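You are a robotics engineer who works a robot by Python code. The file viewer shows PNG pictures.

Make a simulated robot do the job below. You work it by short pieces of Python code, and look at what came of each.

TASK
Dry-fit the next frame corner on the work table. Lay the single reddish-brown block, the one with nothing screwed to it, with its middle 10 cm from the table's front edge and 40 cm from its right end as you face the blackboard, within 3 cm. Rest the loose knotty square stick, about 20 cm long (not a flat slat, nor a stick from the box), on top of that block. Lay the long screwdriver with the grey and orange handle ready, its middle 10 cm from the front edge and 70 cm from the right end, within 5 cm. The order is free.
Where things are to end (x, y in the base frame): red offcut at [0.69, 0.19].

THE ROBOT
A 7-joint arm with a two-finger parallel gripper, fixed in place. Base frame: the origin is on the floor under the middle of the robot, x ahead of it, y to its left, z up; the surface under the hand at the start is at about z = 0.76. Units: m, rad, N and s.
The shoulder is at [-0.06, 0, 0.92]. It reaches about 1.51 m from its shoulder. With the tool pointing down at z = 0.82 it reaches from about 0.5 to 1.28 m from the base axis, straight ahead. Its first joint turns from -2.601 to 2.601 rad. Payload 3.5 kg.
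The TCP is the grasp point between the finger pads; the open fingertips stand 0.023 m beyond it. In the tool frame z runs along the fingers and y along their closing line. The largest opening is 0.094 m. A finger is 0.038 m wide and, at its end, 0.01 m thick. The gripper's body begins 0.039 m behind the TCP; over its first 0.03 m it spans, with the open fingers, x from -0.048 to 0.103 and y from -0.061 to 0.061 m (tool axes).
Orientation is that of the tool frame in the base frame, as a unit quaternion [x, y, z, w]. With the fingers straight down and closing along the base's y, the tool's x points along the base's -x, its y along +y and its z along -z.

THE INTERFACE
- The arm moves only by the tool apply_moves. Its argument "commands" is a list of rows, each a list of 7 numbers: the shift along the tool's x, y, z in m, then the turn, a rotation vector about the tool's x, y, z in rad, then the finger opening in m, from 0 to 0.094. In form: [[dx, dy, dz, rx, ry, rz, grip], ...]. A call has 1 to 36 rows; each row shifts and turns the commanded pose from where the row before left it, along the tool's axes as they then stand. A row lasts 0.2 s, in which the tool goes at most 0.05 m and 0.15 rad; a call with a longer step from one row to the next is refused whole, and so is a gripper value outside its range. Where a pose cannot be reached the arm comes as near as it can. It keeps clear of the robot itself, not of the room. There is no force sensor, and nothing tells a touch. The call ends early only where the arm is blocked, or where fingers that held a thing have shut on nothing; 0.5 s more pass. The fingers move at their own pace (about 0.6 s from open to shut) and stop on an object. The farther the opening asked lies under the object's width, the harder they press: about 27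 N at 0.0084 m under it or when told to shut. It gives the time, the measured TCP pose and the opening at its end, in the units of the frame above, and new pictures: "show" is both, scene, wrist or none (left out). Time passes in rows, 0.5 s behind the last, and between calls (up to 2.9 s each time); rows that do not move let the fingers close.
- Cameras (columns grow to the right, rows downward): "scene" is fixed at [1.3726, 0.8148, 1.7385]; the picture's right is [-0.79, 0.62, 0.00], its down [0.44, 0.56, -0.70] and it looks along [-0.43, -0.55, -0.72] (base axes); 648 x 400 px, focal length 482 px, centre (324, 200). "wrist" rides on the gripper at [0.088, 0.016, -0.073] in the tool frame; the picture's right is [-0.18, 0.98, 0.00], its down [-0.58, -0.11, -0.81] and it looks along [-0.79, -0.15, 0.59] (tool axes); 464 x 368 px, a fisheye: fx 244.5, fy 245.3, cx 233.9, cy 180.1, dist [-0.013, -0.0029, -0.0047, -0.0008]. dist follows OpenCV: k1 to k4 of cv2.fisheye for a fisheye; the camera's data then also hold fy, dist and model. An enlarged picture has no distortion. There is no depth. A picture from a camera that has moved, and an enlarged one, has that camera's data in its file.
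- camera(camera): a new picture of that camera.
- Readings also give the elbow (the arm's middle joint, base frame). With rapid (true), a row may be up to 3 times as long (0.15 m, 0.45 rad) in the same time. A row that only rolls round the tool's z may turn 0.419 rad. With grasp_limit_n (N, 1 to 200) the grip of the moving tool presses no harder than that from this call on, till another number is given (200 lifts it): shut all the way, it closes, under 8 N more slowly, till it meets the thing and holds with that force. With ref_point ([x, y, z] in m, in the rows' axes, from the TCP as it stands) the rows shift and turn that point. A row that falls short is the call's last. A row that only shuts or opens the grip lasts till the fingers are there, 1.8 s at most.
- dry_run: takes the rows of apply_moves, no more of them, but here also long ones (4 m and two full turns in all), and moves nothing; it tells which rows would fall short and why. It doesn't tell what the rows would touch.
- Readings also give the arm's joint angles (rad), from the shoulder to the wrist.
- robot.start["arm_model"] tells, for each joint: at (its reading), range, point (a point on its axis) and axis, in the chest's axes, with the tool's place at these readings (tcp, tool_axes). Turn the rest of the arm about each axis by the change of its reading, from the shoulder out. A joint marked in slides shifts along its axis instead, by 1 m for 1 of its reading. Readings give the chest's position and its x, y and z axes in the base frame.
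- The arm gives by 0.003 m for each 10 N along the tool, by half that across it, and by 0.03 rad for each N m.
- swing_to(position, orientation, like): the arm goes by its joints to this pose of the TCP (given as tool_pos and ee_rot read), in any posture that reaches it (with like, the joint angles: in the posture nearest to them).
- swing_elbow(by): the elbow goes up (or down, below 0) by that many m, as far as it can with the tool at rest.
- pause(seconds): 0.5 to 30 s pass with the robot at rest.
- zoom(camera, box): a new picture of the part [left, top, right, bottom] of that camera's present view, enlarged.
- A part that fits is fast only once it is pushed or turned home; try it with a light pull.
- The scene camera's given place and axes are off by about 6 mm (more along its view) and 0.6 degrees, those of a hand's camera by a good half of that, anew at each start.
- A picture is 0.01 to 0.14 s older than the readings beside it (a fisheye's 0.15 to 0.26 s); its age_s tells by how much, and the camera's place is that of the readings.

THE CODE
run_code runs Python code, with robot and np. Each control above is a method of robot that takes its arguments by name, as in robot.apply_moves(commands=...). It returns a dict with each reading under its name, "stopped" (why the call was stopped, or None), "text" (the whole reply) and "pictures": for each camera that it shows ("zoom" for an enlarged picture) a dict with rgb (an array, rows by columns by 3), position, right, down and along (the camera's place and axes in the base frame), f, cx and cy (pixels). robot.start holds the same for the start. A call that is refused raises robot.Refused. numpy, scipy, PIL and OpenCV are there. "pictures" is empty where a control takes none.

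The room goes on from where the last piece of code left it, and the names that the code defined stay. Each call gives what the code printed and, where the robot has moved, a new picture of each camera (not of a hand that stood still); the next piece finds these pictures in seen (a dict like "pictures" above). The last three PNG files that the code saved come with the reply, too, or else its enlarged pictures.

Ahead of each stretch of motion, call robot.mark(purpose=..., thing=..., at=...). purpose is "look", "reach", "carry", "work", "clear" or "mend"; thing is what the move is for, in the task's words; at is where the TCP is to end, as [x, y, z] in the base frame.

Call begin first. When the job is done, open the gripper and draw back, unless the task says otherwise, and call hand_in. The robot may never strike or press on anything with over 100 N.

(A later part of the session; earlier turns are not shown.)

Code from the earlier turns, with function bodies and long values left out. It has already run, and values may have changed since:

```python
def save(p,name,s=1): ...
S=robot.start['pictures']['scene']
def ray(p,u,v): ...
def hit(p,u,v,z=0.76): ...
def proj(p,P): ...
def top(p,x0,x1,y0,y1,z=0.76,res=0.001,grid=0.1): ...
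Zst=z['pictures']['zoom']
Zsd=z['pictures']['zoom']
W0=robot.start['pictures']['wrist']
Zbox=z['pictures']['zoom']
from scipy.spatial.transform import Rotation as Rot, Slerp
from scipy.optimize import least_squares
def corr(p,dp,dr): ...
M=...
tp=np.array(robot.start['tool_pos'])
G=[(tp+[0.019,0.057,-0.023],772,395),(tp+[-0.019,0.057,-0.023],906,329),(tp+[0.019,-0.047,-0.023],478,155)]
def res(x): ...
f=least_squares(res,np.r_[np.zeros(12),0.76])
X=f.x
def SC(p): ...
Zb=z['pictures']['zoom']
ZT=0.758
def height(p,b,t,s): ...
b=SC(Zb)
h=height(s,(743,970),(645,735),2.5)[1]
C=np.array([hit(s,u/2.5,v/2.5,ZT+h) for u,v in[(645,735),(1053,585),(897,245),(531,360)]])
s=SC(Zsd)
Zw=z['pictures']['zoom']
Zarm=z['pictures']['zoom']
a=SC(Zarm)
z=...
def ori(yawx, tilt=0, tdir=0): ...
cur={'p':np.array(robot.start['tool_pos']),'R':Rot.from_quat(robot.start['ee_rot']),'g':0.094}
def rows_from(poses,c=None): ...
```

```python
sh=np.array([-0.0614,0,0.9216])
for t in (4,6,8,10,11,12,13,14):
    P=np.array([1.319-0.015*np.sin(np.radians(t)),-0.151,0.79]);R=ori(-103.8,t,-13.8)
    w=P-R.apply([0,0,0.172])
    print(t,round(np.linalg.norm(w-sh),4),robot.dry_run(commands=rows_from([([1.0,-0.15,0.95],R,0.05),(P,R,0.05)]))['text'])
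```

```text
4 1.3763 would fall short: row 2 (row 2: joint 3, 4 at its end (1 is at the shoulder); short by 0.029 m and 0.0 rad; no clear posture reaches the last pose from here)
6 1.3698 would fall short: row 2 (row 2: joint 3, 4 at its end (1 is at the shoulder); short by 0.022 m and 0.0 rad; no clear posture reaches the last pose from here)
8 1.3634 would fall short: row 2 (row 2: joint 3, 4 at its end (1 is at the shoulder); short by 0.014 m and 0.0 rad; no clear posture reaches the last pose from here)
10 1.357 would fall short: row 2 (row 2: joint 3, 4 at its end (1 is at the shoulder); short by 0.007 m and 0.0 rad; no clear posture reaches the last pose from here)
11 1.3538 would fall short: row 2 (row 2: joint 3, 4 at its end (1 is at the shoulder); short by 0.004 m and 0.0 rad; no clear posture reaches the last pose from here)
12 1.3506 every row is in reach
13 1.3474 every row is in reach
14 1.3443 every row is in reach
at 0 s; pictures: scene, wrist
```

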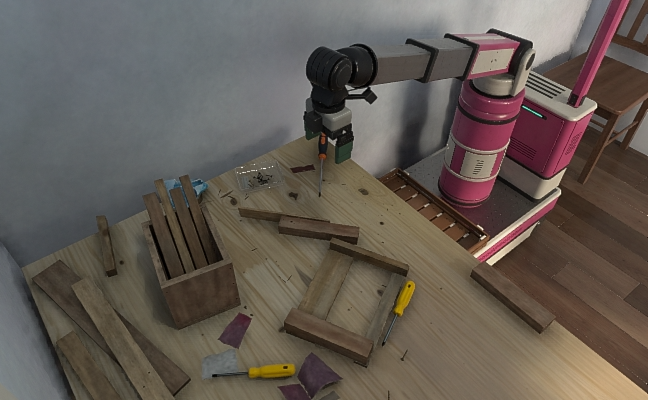

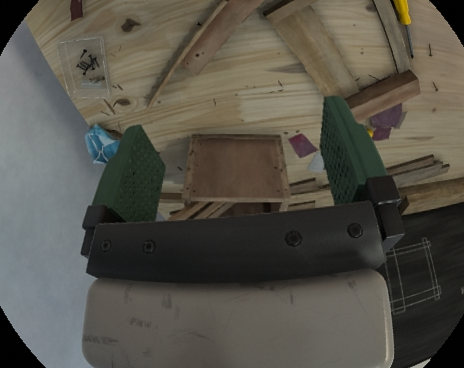

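```python
from scipy.interpolate import PchipInterpolator
def plan(wps,v=0.04,w=0.12,c=None):
    c=c or cur
    P=np.array([c['p']]+[np.array(q[0],float) for q in wps]); Rs=Rot.concatenate([c['R']]+[q[1] for q in wps]); g=[c['g']]+[q[2] for q in wps]
    d=[max(np.linalg.norm(P[i+1]-P[i])/v,(Rs[i].inv()*Rs[i+1]).magnitude()/w,1e-3) for i in range(len(wps))]
    t=np.r_[0,np.cumsum(d)]; fp=PchipInterpolator(t,P); fr=Slerp(t,Rs)
    n=max(2,int(np.ceil(t[-1]+1.6)))
    while True:
        sp=np.minimum(1,np.minimum((np.arange(n)+1)/2.5,(n-np.arange(n))/3.0)); s=np.minimum(np.cumsum(sp)/sp.sum()*t[-1],t[-1])
        poses=[(fp(x),fr(x),float(np.interp(x,t,g))) for x in s]
        r=np.array(rows_from(poses,c))
        if np.linalg.norm(r[:,:3],axis=1).max()<0.049 and np.linalg.norm(r[:,3:6],axis=1).max()<0.148: return poses
        n+=1
log=[]
def run(poses,**k):
    r=robot.apply_moves(commands=rows_from(poses),show='both',**k)
    cur.update(p=np.array(poses[-1][0]),R=poses[-1][1],g=poses[-1][2])
    e=np.array(r['tool_pos'])-cur['p']; er=(Rot.from_quat(r['ee_rot'])*cur['R'].inv()).as_rotvec()
    print(r['text']);print('stopped',r['stopped'],'err',e.round(4),er.round(4))
    if r['stopped']: cur.update(p=np.array(r['tool_pos']),R=Rot.from_quat(r['ee_rot']))
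    log.append(r); return r
def go(wps,v=0.04,w=0.12,**k): return run(plan(wps,v,w),**k)
R0=Rot.from_quat(robot.start['ee_rot'])
def WC(p,r=None):
    r=r or log[-1]; D=Rot.from_quat(r['ee_rot'])*R0.inv()
    return corr(p,D.apply(X[6:9]),D.apply(X[9:12]))
robot.mark(purpose='reach',thing='reddish-brown block',at=[0.630,0.592,0.787])
r=go([([0.645,0.56,0.90],ori(-90),0.075),([0.630,0.592,0.84],ori(-90),0.075)])
Wb=WC(r['pictures']['wrist']);save(Wb,'w.png',2.5)
save(top(Wb,0.54,0.74,0.45,0.75,z=0.786,res=0.0003,grid=0.02),'t.png')
z=robot.zoom(camera='scene',box=[460,215,590,340]);Zb2=z['pictures']['zoom'];save(Zb2,'z1.png',2)
```

```text
clock: 1.6
tool_pos: [0.81, 0.2291, 1.073]
ee_rot: [-0.099, 0.995, -0.002, 0.002]
finger_gap: 0.091
joint angles: [-0.258, 1.918, 0.199, 0.22, -0.003, -1.916, 0.056]
elbow: [0.7205, 0.2063, 1.2131]
out of reach, approached as far as the arm can: row 3 (row 3: the arm would meet the robot's body; short by 0.02 m and 0.052 rad)
joints allow a turn about the tool's z of: [2.967, 0.0]
chest position: [-0.0616, 0.0001, 0.9207]
chest axes: [[1.0, 0.0001, 0.0002], [-0.0001, 1.0, -0.0006], [-0.0002, 0.0006, 1.0]]
stopped None err [ 0.18   -0.3629  0.233 ] [-0.     -0.0061 -1.3725]
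at 2 s; pictures: scene, wrist, w.png, t.png, z1.png
```

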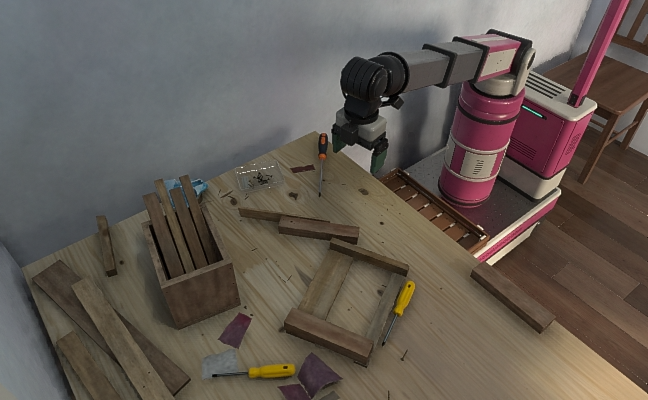

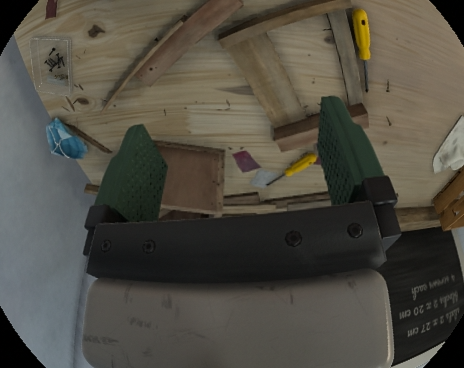

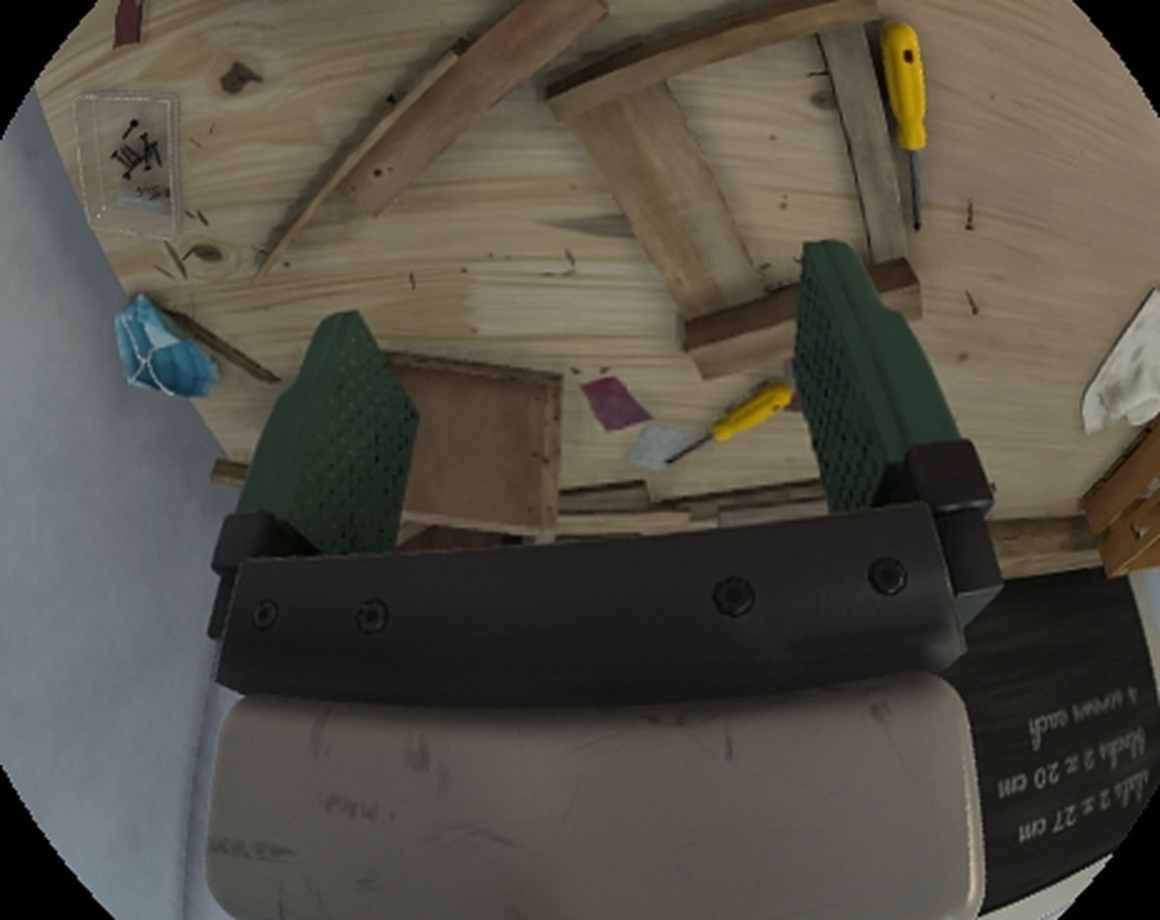

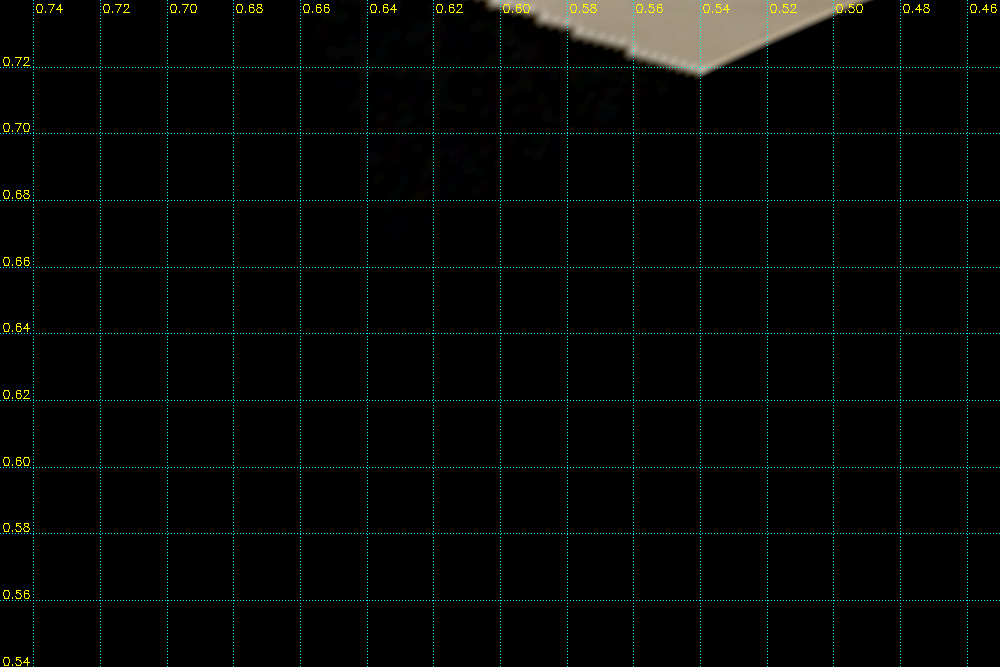

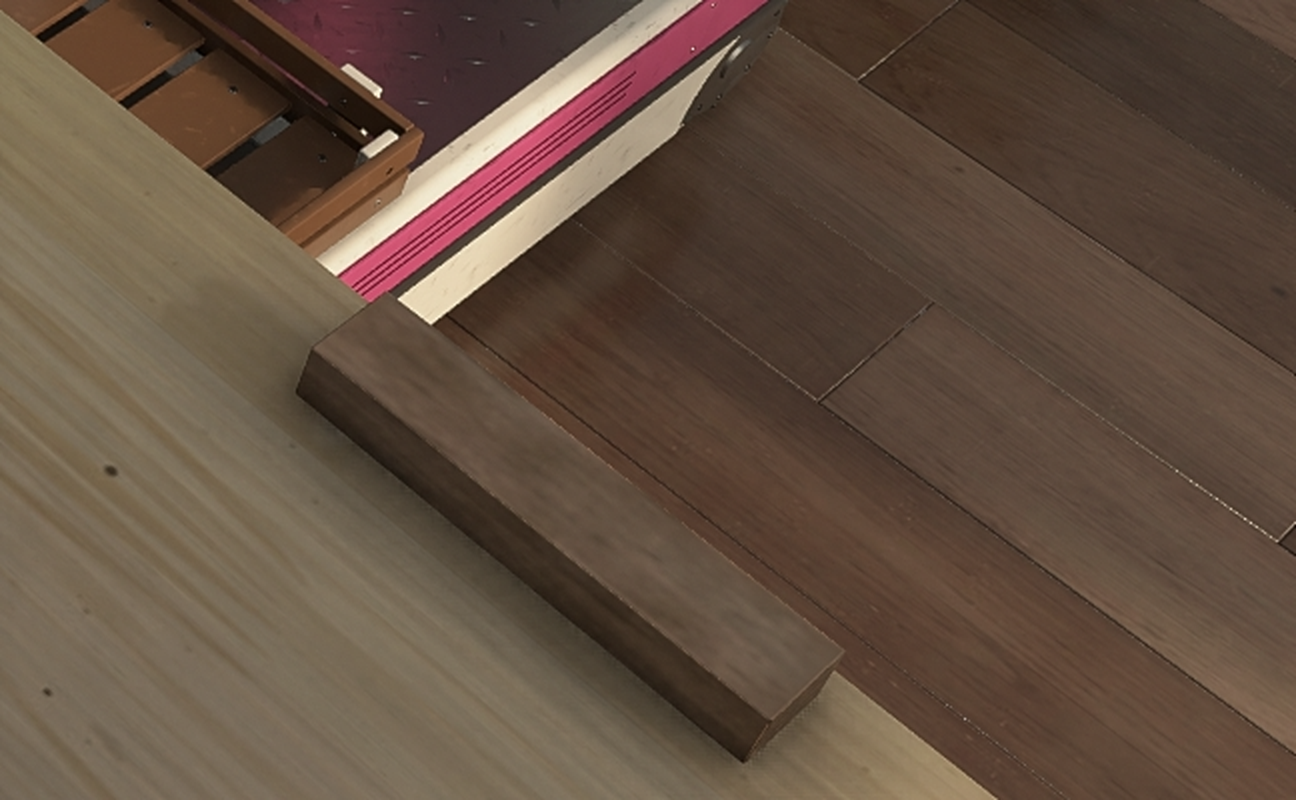

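```python
cur.update(p=np.array(r['tool_pos']),R=Rot.from_quat(r['ee_rot']),g=0.091)
W1=Wb; r1=r
def dry(poses): 
    t=robot.dry_run(commands=rows_from(poses))['text']; return t
ps=plan([([0.775,0.30,1.01],ori(-160),0.088),([0.645,0.56,0.89],ori(-90),0.075),([0.630,0.592,0.84],ori(-90),0.075)])
print(len(ps),dry(ps))
z=robot.zoom(camera='wrist',box=[35,105,135,205]);Zw1=WC(z['pictures']['zoom']);save(Zw1,'z1.png',2)
z=robot.zoom(camera='scene',box=[280,122,370,202]);Zsd2=z['pictures']['zoom'];save(Zsd2,'z2.png',2)
save(top(W1,0.6,1.5,-0.35,0.95,z=ZT),'t.png')
```

```text
16 every row is in reach
at 2 s; pictures: scene, wrist, z1.png, z2.png, t.png
```

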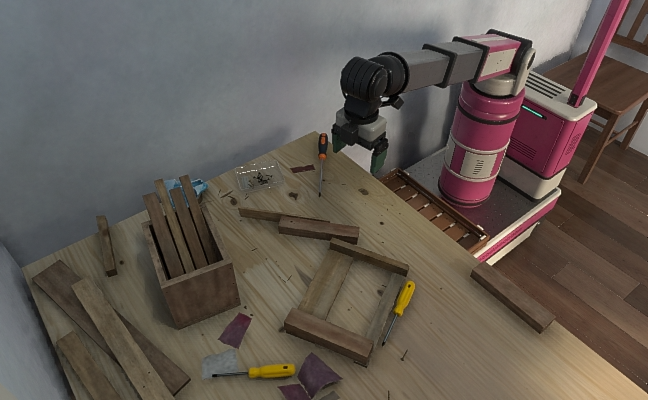

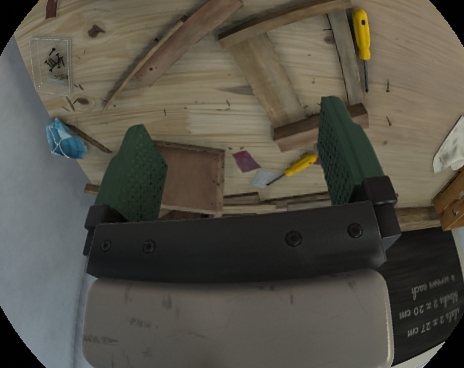

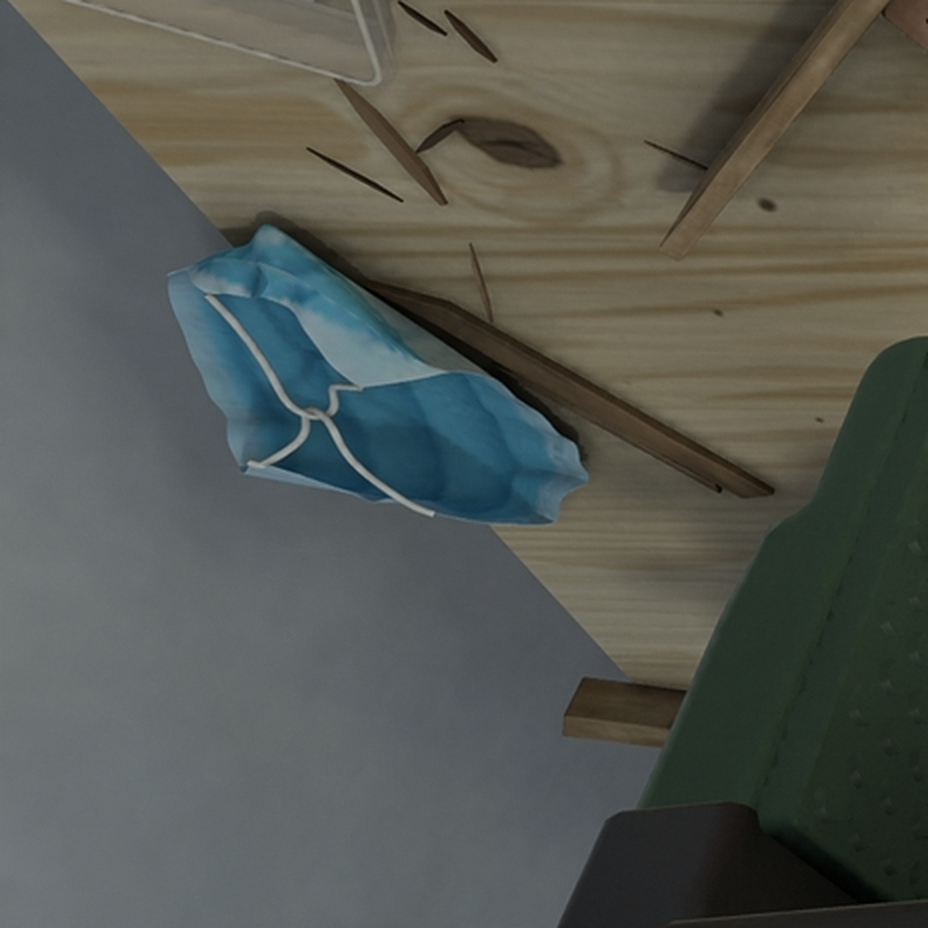

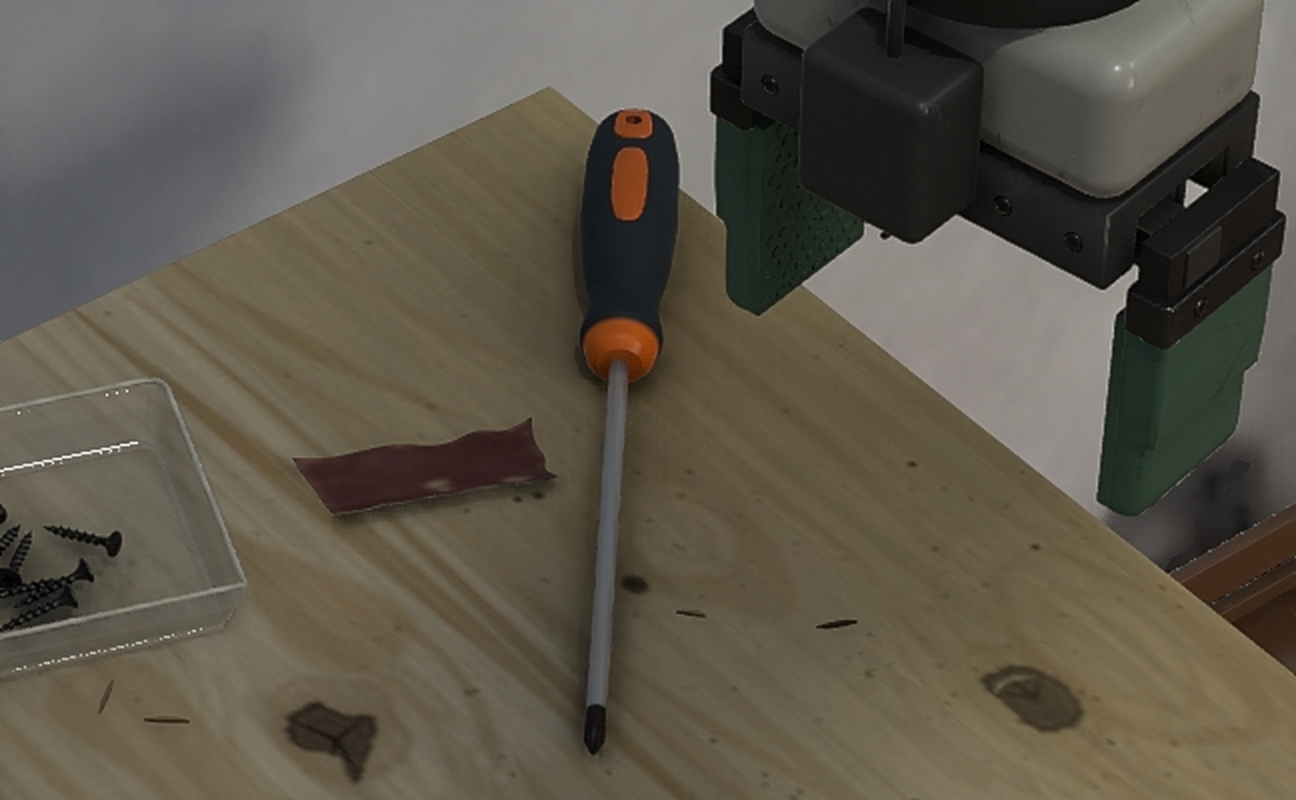

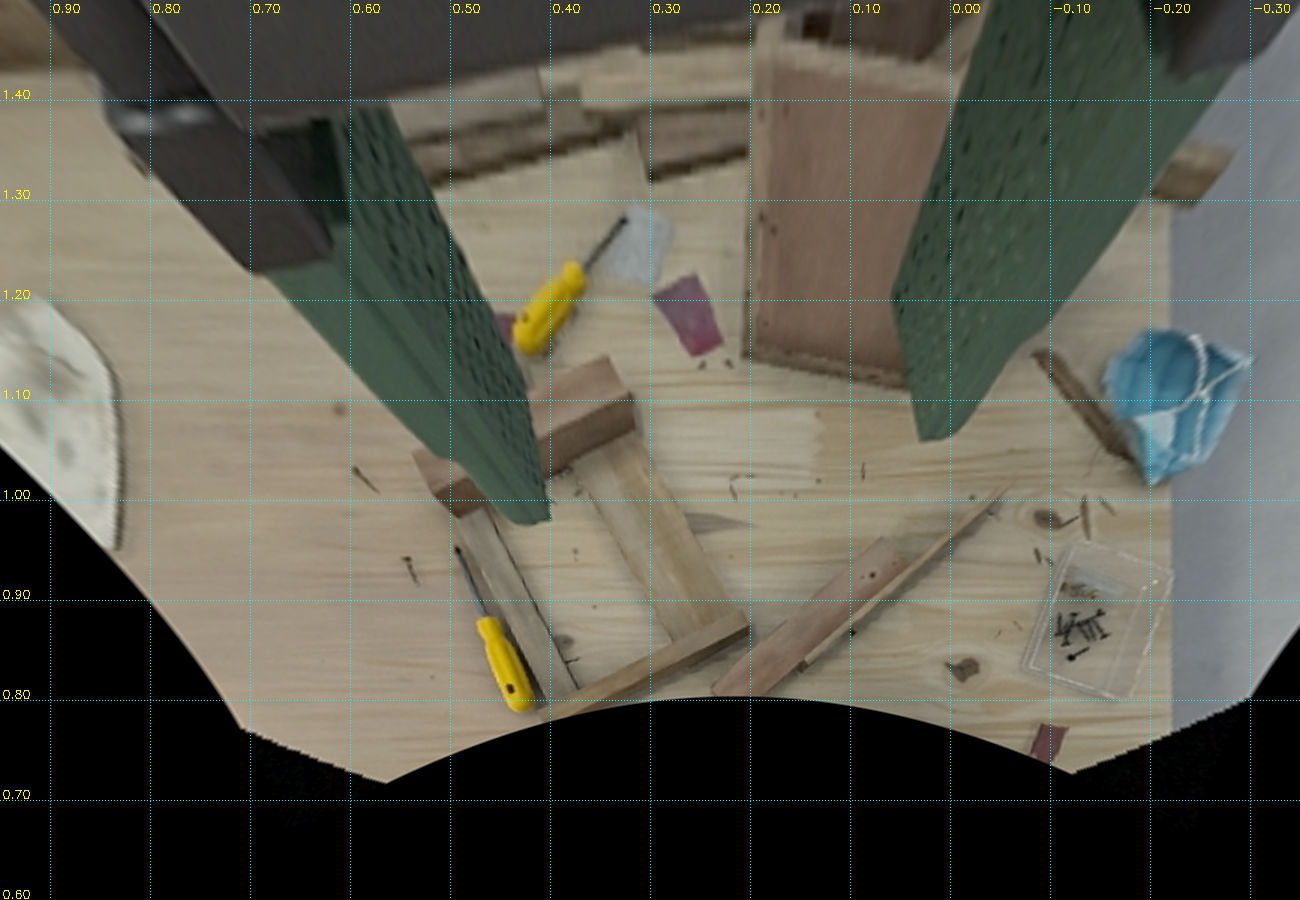

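```python
def run(poses,**k):
    t=dry(poses)
    if 'every row is in reach' not in t: raise RuntimeError(t)
    r=robot.apply_moves(commands=rows_from(poses),show='both',**k)
    cur.update(p=np.array(poses[-1][0]),R=poses[-1][1],g=poses[-1][2])
    e=np.array(r['tool_pos'])-cur['p']; er=(Rot.from_quat(r['ee_rot'])*cur['R'].inv()).as_rotvec()
    print(r['text']);print('stopped',r['stopped'],'err',e.round(4),er.round(4))
    log.append(r)
    if r['stopped'] or 'out of reach' in r['text']:
        cur.update(p=np.array(r['tool_pos']),R=Rot.from_quat(r['ee_rot'])); raise RuntimeError('ended early')
    return r
robot.mark(purpose='reach',thing='reddish-brown block',at=[0.630,0.592,0.787])
r=run(ps)
Wb=WC(r['pictures']['wrist']);save(Wb,'w.png',2.5)
save(top(Wb,0.54,0.74,0.45,0.75,z=0.786,res=0.0003,grid=0.02),'t.png')
z=robot.zoom(camera='scene',box=[460,215,590,340]);Zb2=z['pictures']['zoom'];save(Zb2,'z1.png',2)
```

```text
clock: 5.9
tool_pos: [0.6272, 0.5901, 0.8412]
ee_rot: [0.709, -0.705, -0.004, 0.0]
finger_gap: 0.0739
joint angles: [-0.707, 1.676, 0.175, 0.194, 0.009, -1.674, -0.867]
elbow: [0.5532, 0.5231, 1.0037]
joints allow a turn about the tool's z of: [3.84, -2.094]
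chest position: [-0.0613, 0.0007, 0.92]
chest axes: [[1.0, 0.0, 0.0003], [0.0, 1.0, -0.0012], [-0.0003, 0.0012, 1.0]]
stopped None err [-0.0028 -0.0019  0.0012] [0.0057 0.0057 0.0057]
at 6 s; pictures: scene, wrist, w.png, t.png, z1.png
```

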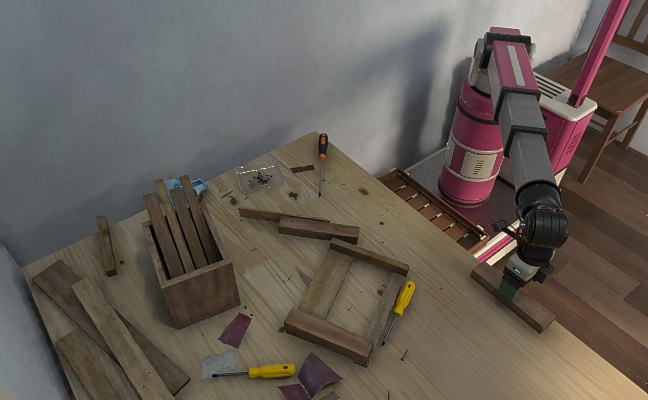

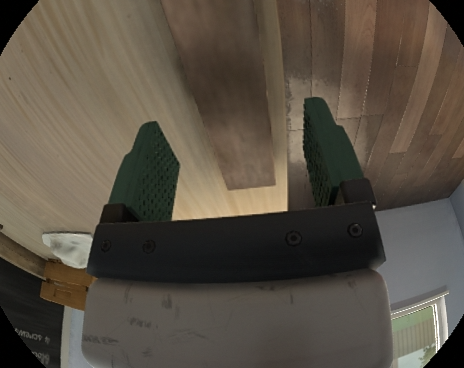

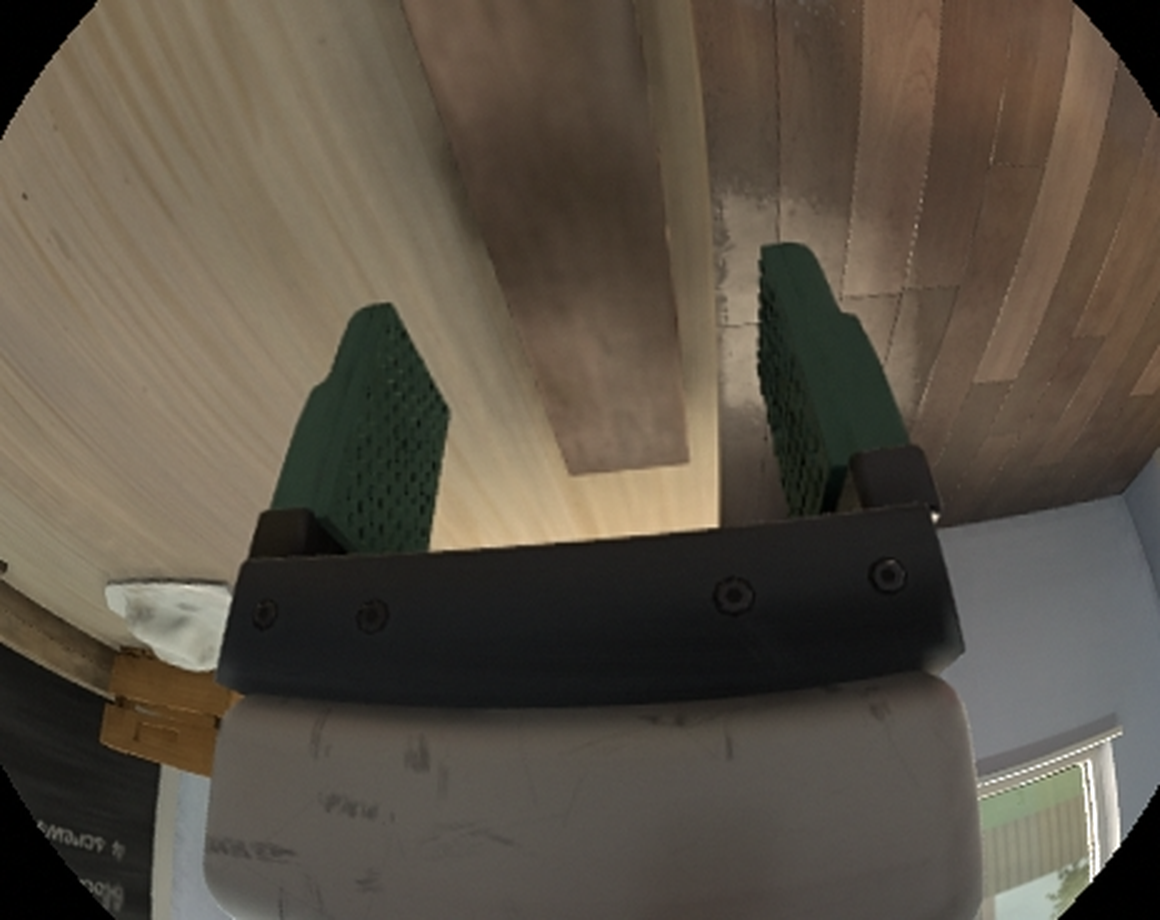

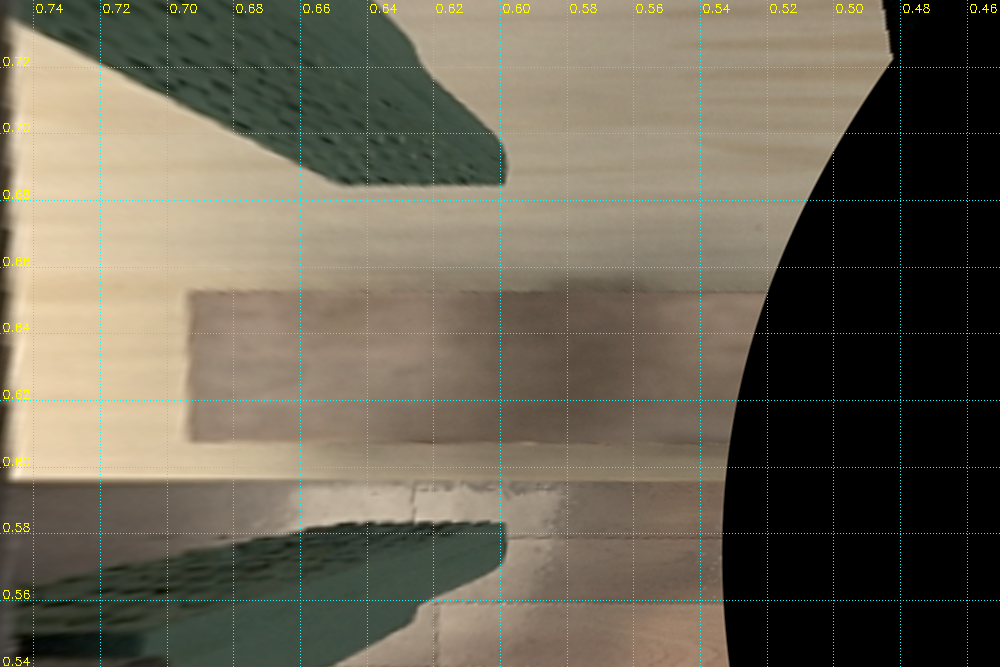

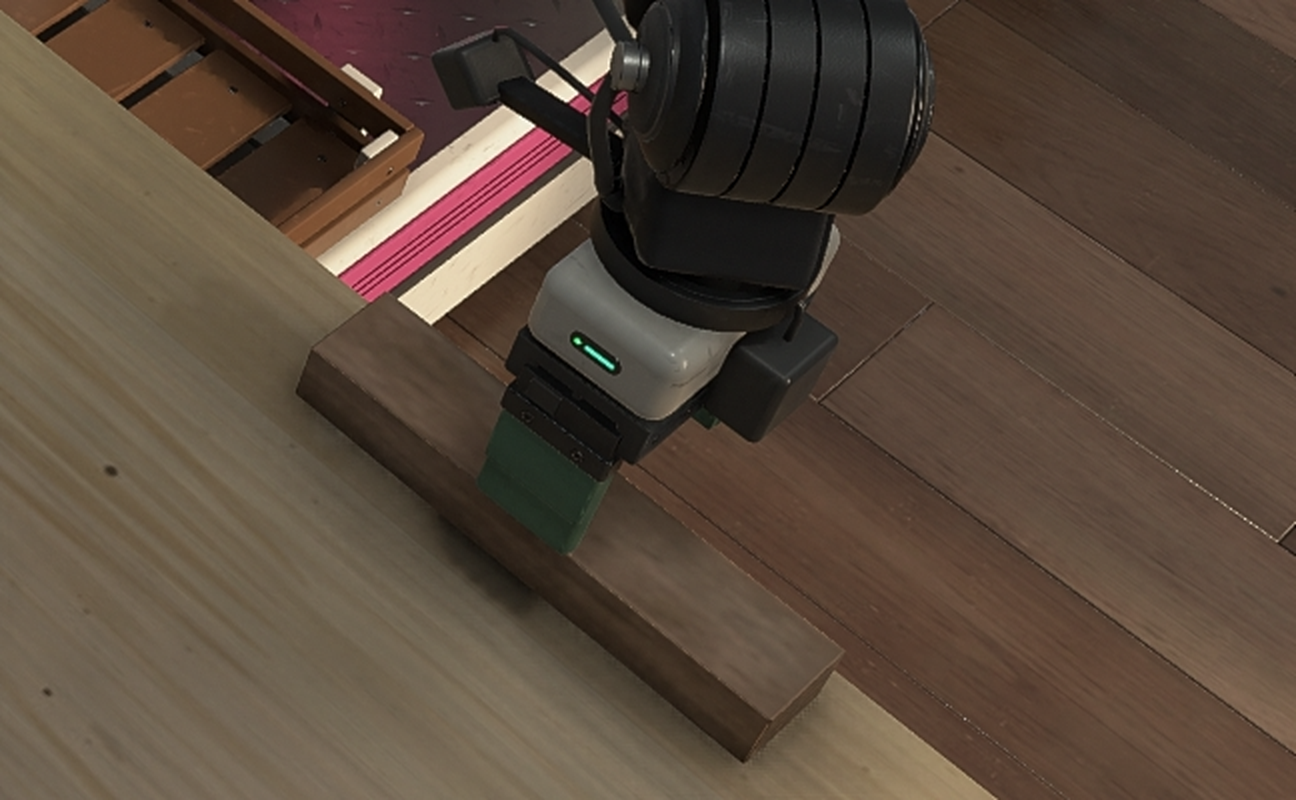

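```python
def sync(r=None):
    r=r or log[-1]; cur.update(p=np.array(r['tool_pos']),R=Rot.from_quat(r['ee_rot']))
sync()
robot.mark(purpose='reach',thing='reddish-brown block',at=[0.630,0.592,0.787])
ps=plan([([0.630,0.592,0.787],ori(-90),0.075)],v=0.025)
ps.append((ps[-1][0],ps[-1][1],0.0))
r=run(ps)
z=robot.zoom(camera='scene',box=[460,235,590,340]);save(z['pictures']['zoom'],'z1.png',2)
```

```text
clock: 7.9
tool_pos: [0.6287, 0.5936, 0.7868]
ee_rot: [-0.705, 0.709, -0.001, -0.001]
finger_gap: 0.0448
joint angles: [-0.71, 1.614, 0.176, 0.194, -0.003, -1.616, -0.855]
elbow: [0.5518, 0.53, 0.9552]
joints allow a turn about the tool's z of: [3.84, -2.094]
chest position: [-0.0613, 0.0007, 0.92]
chest axes: [[1.0, 0.0, 0.0003], [0.0, 1.0, -0.0012], [-0.0003, 0.0012, 1.0]]
stopped None err [-0.0013  0.0016 -0.0002] [-0.0028 -0.     -0.0057]
at 8 s; pictures: scene, wrist, z1.png
```

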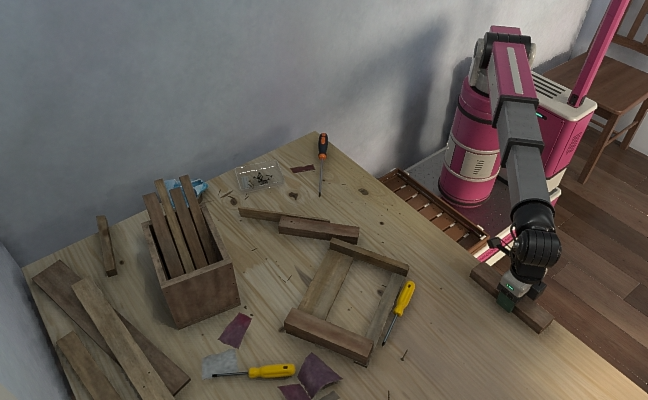

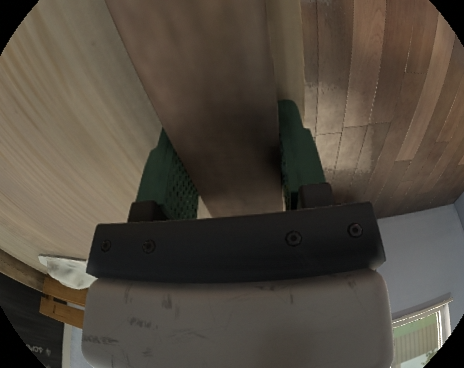

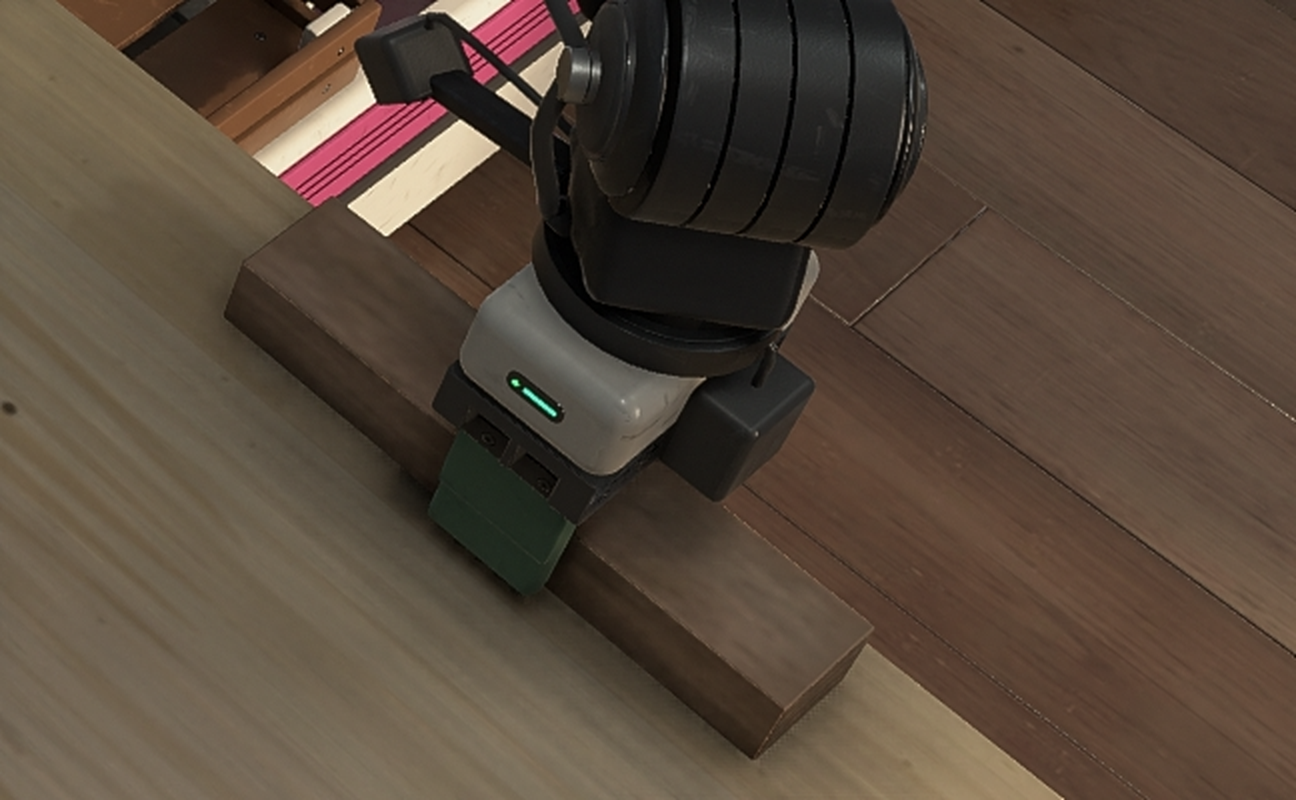

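```python
robot.mark(purpose='carry',thing='reddish-brown block',at=[0.690,0.190,0.787])
O=ori(-90)
ps=plan([([0.633,0.582,0.825],O,0),([0.665,0.39,0.85],O,0),([0.690,0.20,0.825],O,0),([0.690,0.190,0.793],O,0)])
ps+=[(np.array([0.690,0.190,0.789]),O,0),(np.array([0.690,0.190,0.7868]),O,0)]
r=run(ps)
z=robot.zoom(camera='scene',box=[330,170,450,270]);save(z['pictures']['zoom'],'z1.png',2)
s=SC(Zsd2)
tip=hit(s,594/2,754/2,ZT+0.003);col=hit(s,621/2,345/2,ZT+0.013);butt=hit(s,632/2,112/2,ZT+0.026);print(tip,col,butt,hit(s,630/2,215/2,ZT+0.016),'corner',hit(s,550/2,87/2,ZT))
```

```text
clock: 12.2
tool_pos: [0.6897, 0.1907, 0.7886]
ee_rot: [-0.705, 0.709, -0.002, -0.001]
finger_gap: 0.0448
joint angles: [-0.25, 1.625, 0.11, 0.126, -0.003, -1.625, -1.318]
elbow: [0.5929, 0.1635, 0.9559]
joints allow a turn about the tool's z of: [4.189, -1.571]
chest position: [-0.0604, 0.0006, 0.919]
chest axes: [[1.0, 0.0, 0.0002], [0.0, 1.0, -0.0005], [-0.0002, 0.0005, 1.0]]
stopped None err [-0.0003  0.0007  0.0018] [-0.0042 -0.0014 -0.0057]
[0.77568407 0.04677115 0.761     ] [ 0.66518324 -0.08130329  0.771     ] [ 0.60024518 -0.15816668  0.784     ] [ 0.62569341 -0.12691532  0.774     ] corner [ 0.59222368 -0.21241802  0.758     ]
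at 12 s; pictures: scene, wrist, z1.png
```

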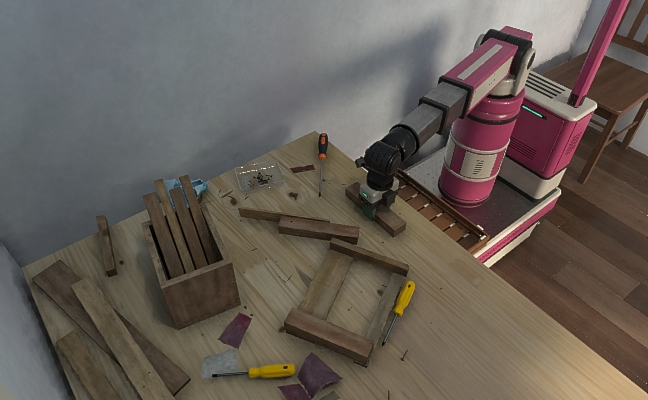

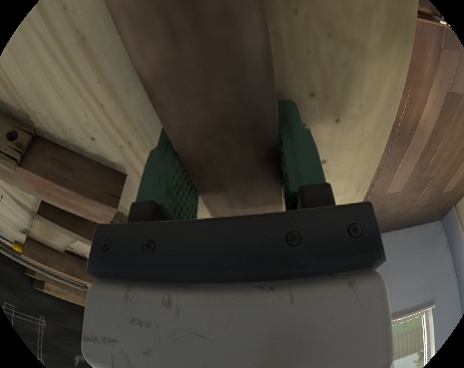

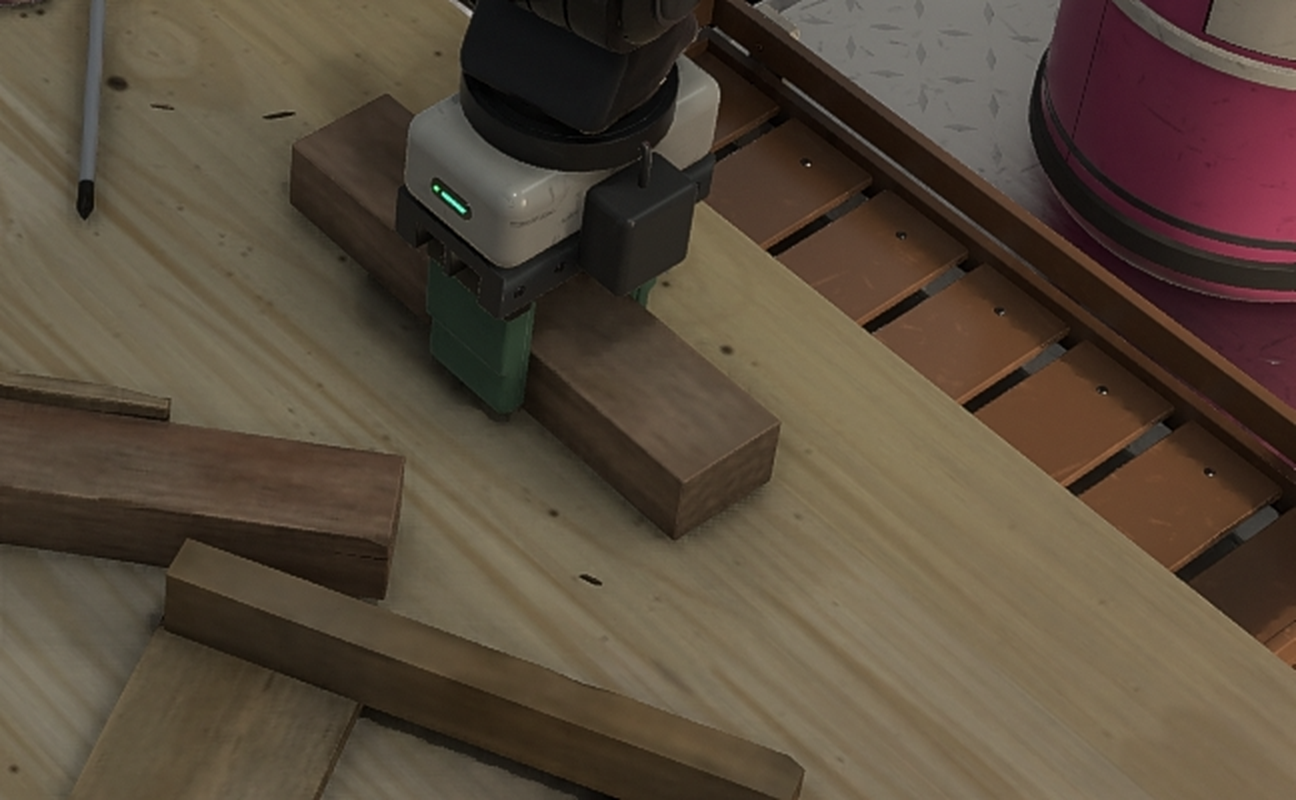

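```python
robot.mark(purpose='clear',thing='reddish-brown block',at=[0.690,0.185,0.835])
Osd=ori(-130.8)
c0=dict(cur)
p1=[(np.array([0.690,0.190,0.786]),O,0),(np.array([0.690,0.190,0.786]),O,0.068),(np.array([0.690,0.190,0.805]),O,0.068),(np.array([0.690,0.185,0.835]),O,0.068)]
p2=plan([([0.68,0.13,0.855],ori(-97),0.068),([0.64,-0.09,0.852],ori(-128),0.064),([0.6345,-0.117,0.835],Osd,0.064)],c=dict(p=p1[-1][0],R=O,g=0.068))
print(dry(p1+p2))
r=run(p1)
robot.mark(purpose='reach',thing='long screwdriver with the grey and orange handle',at=[0.6345,-0.117,0.785])
r=run(p2)
Ws=WC(r['pictures']['wrist']);save(Ws,'w.png',2.5)
save(top(Ws,0.55,0.82,-0.2,0.32,z=0.774,res=0.0004,grid=0.02),'t.png')
z=robot.zoom(camera='scene',box=[330,170,450,270]);Zb3=z['pictures']['zoom'];save(Zb3,'z1.png',2)
```

```text
every row is in reach
clock: 13.7
tool_pos: [0.6902, 0.1874, 0.8334]
ee_rot: [-0.705, 0.709, -0.002, -0.001]
finger_gap: 0.0679
joint angles: [-0.246, 1.682, 0.112, 0.127, -0.005, -1.682, -1.319]
elbow: [0.5937, 0.1639, 0.9969]
joints allow a turn about the tool's z of: [4.189, -1.571]
chest position: [-0.0604, 0.0006, 0.919]
chest axes: [[1.0, 0.0, 0.0002], [0.0, 1.0, -0.0005], [-0.0002, 0.0005, 1.0]]
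stopped None err [ 0.0002  0.0024 -0.0016] [-0.0042 -0.0014 -0.0057]
clock: 16.2
tool_pos: [0.6342, -0.1147, 0.8357]
ee_rot: [-0.416, 0.909, 0.0, 0.001]
finger_gap: 0.0646
joint angles: [0.164, 1.696, 0.077, 0.091, 0.003, -1.696, -1.021]
elbow: [0.538, -0.0985, 0.9958]
joints allow a turn about the tool's z of: [4.014, -1.92]
chest position: [-0.0605, 0.0001, 0.919]
chest axes: [[1.0, 0.0, 0.0003], [0.0, 1.0, 0.0], [-0.0003, 0.0, 1.0]]
stopped None err [-0.0003  0.0023  0.0007] [ 0.0008 -0.0018 -0.0003]
at 16 s; pictures: scene, wrist, w.png, t.png, z1.png
```

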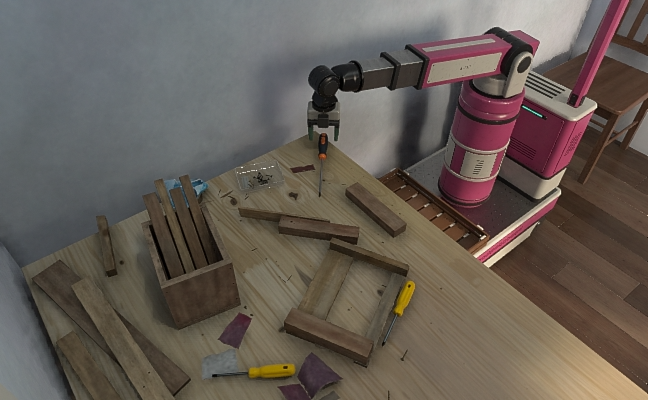

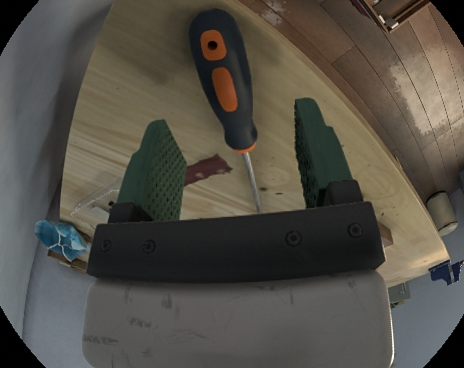

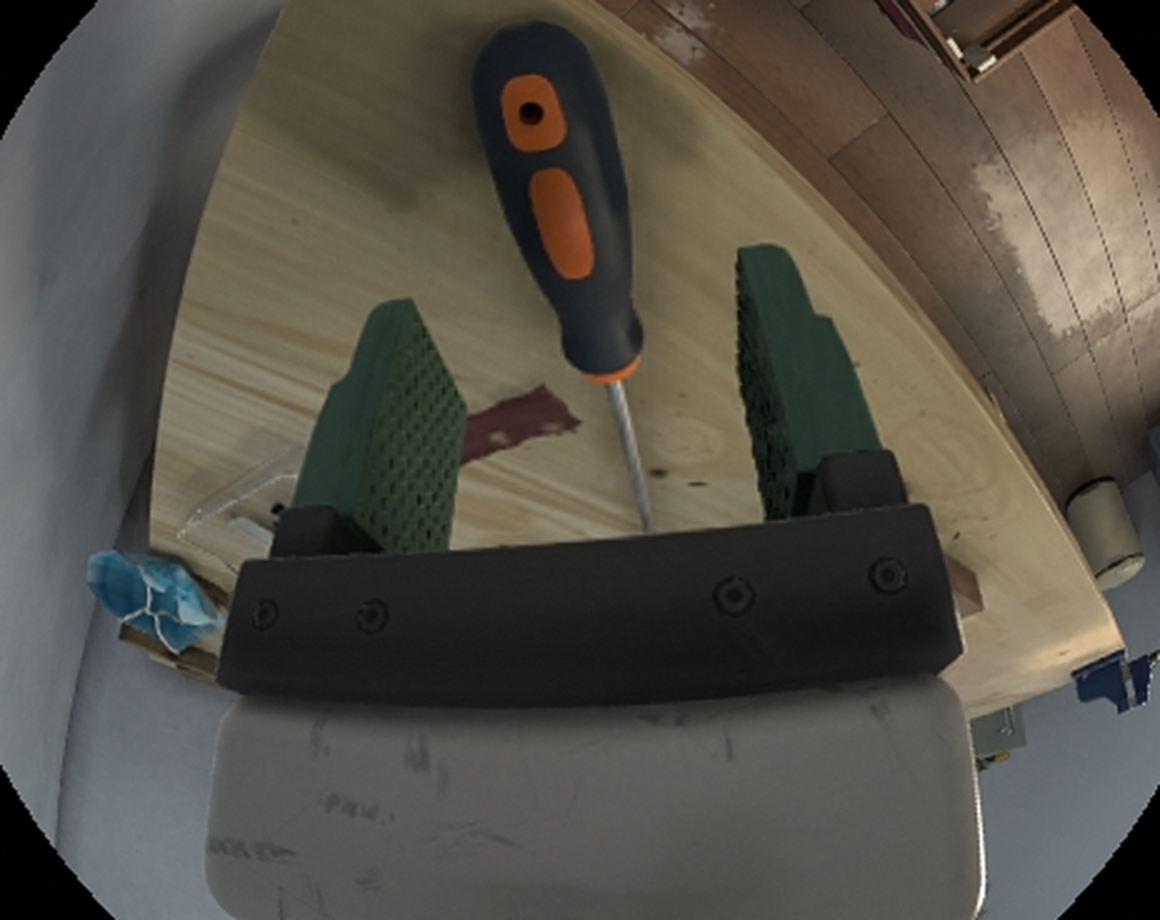

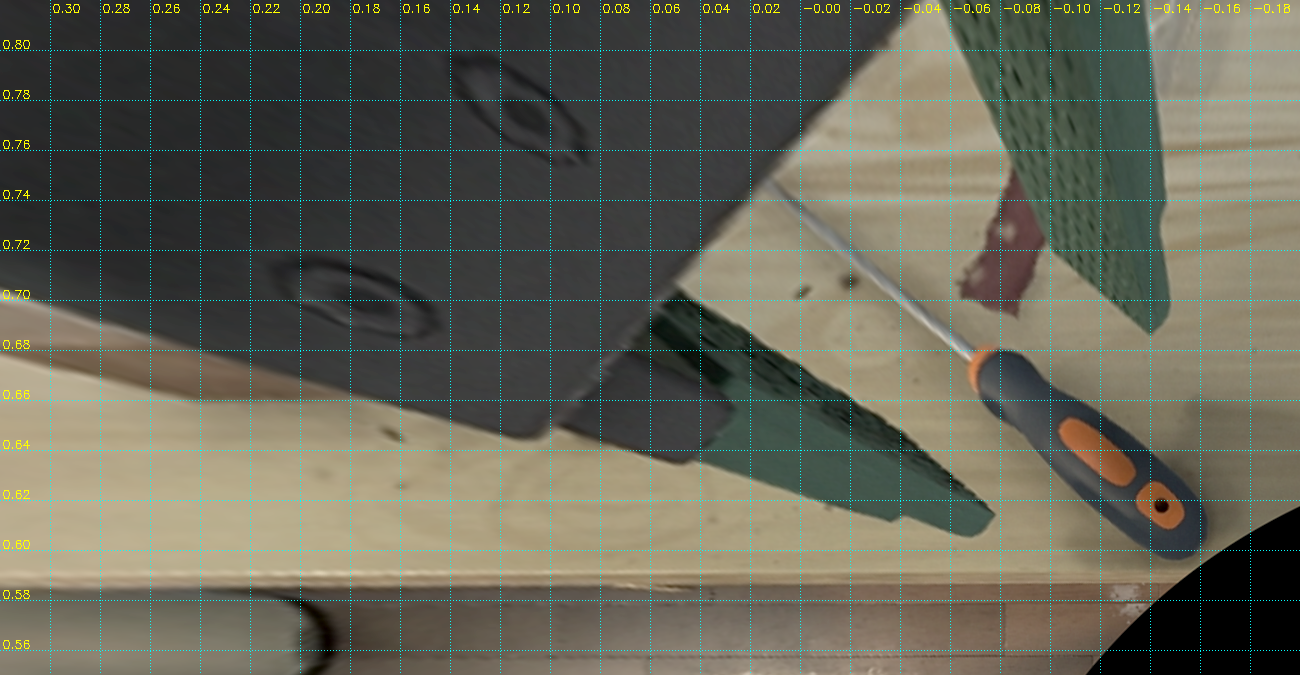

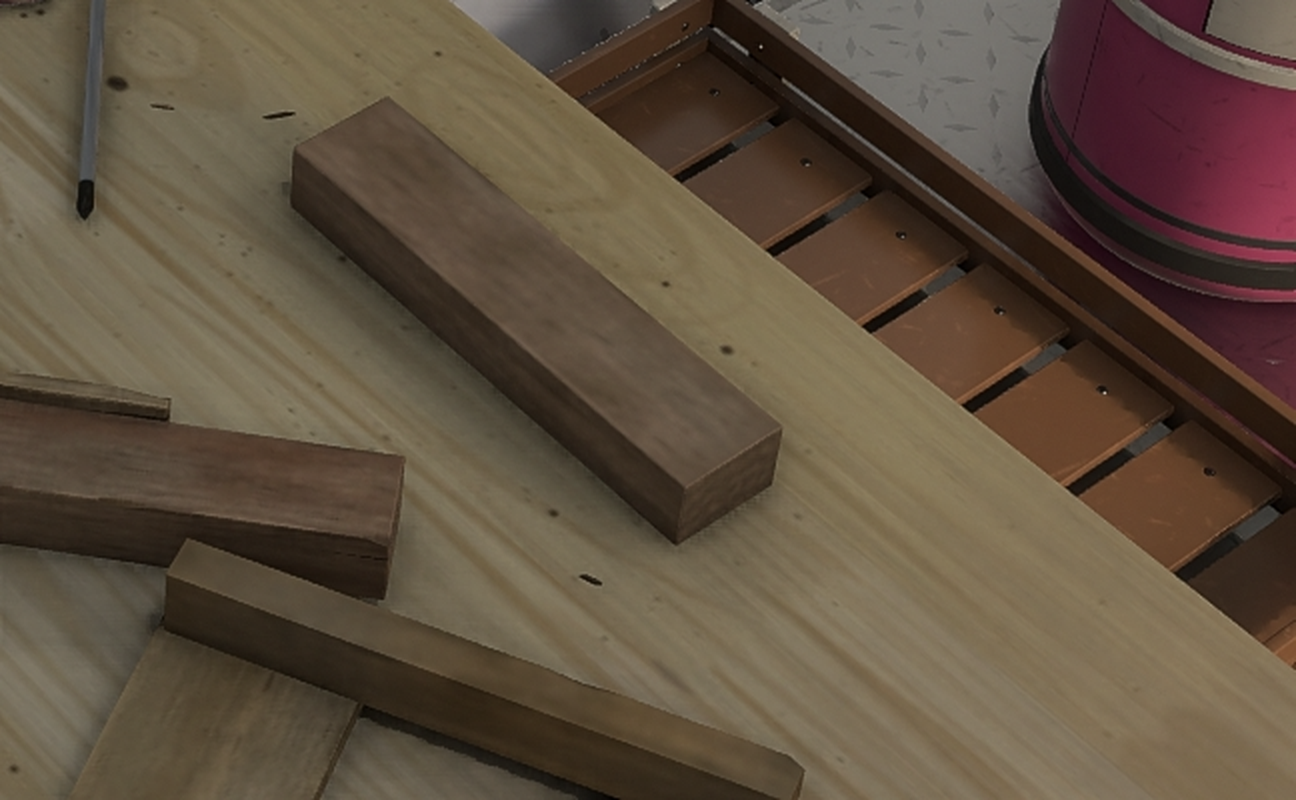

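```python
b=SC(Zb3);CB=np.array([hit(b,u/2,v/2,0.7865) for u,v in[(294,147),(388,97),(782,428),(683,487)]]);print(CB.round(4),CB.mean(0))
robot.mark(purpose='reach',thing='long screwdriver with the grey and orange handle',at=[0.637,-0.116,0.786])
ps=plan([([0.637,-0.116,0.786],Osd,0.064)],v=0.025)
ps.append((ps[-1][0],ps[-1][1],0.0))
r=run(ps)
z=robot.zoom(camera='scene',box=[280,122,370,202]);save(z['pictures']['zoom'],'z1.png',2)
```

```text
[[0.7106 0.0844 0.7865]
 [0.6674 0.0854 0.7865]
 [0.6703 0.2867 0.7865]
 [0.7141 0.285  0.7865]] [0.69058714 0.1853685  0.7865    ]
clock: 18.1
tool_pos: [0.6345, -0.1134, 0.7866]
ee_rot: [-0.416, 0.909, 0.0, 0.002]
finger_gap: 0.03
joint angles: [0.162, 1.627, 0.075, 0.089, 0.002, -1.625, -1.021]
elbow: [0.5358, -0.0976, 0.9543]
joints allow a turn about the tool's z of: [4.014, -1.92]
chest position: [-0.0604, 0.0001, 0.919]
chest axes: [[1.0, 0.0, 0.0003], [0.0, 1.0, 0.0], [-0.0003, 0.0, 1.0]]
stopped None err [-0.0025  0.0026  0.0006] [ 0.0017 -0.0036 -0.0003]
at 18 s; pictures: scene, wrist, z1.png
```

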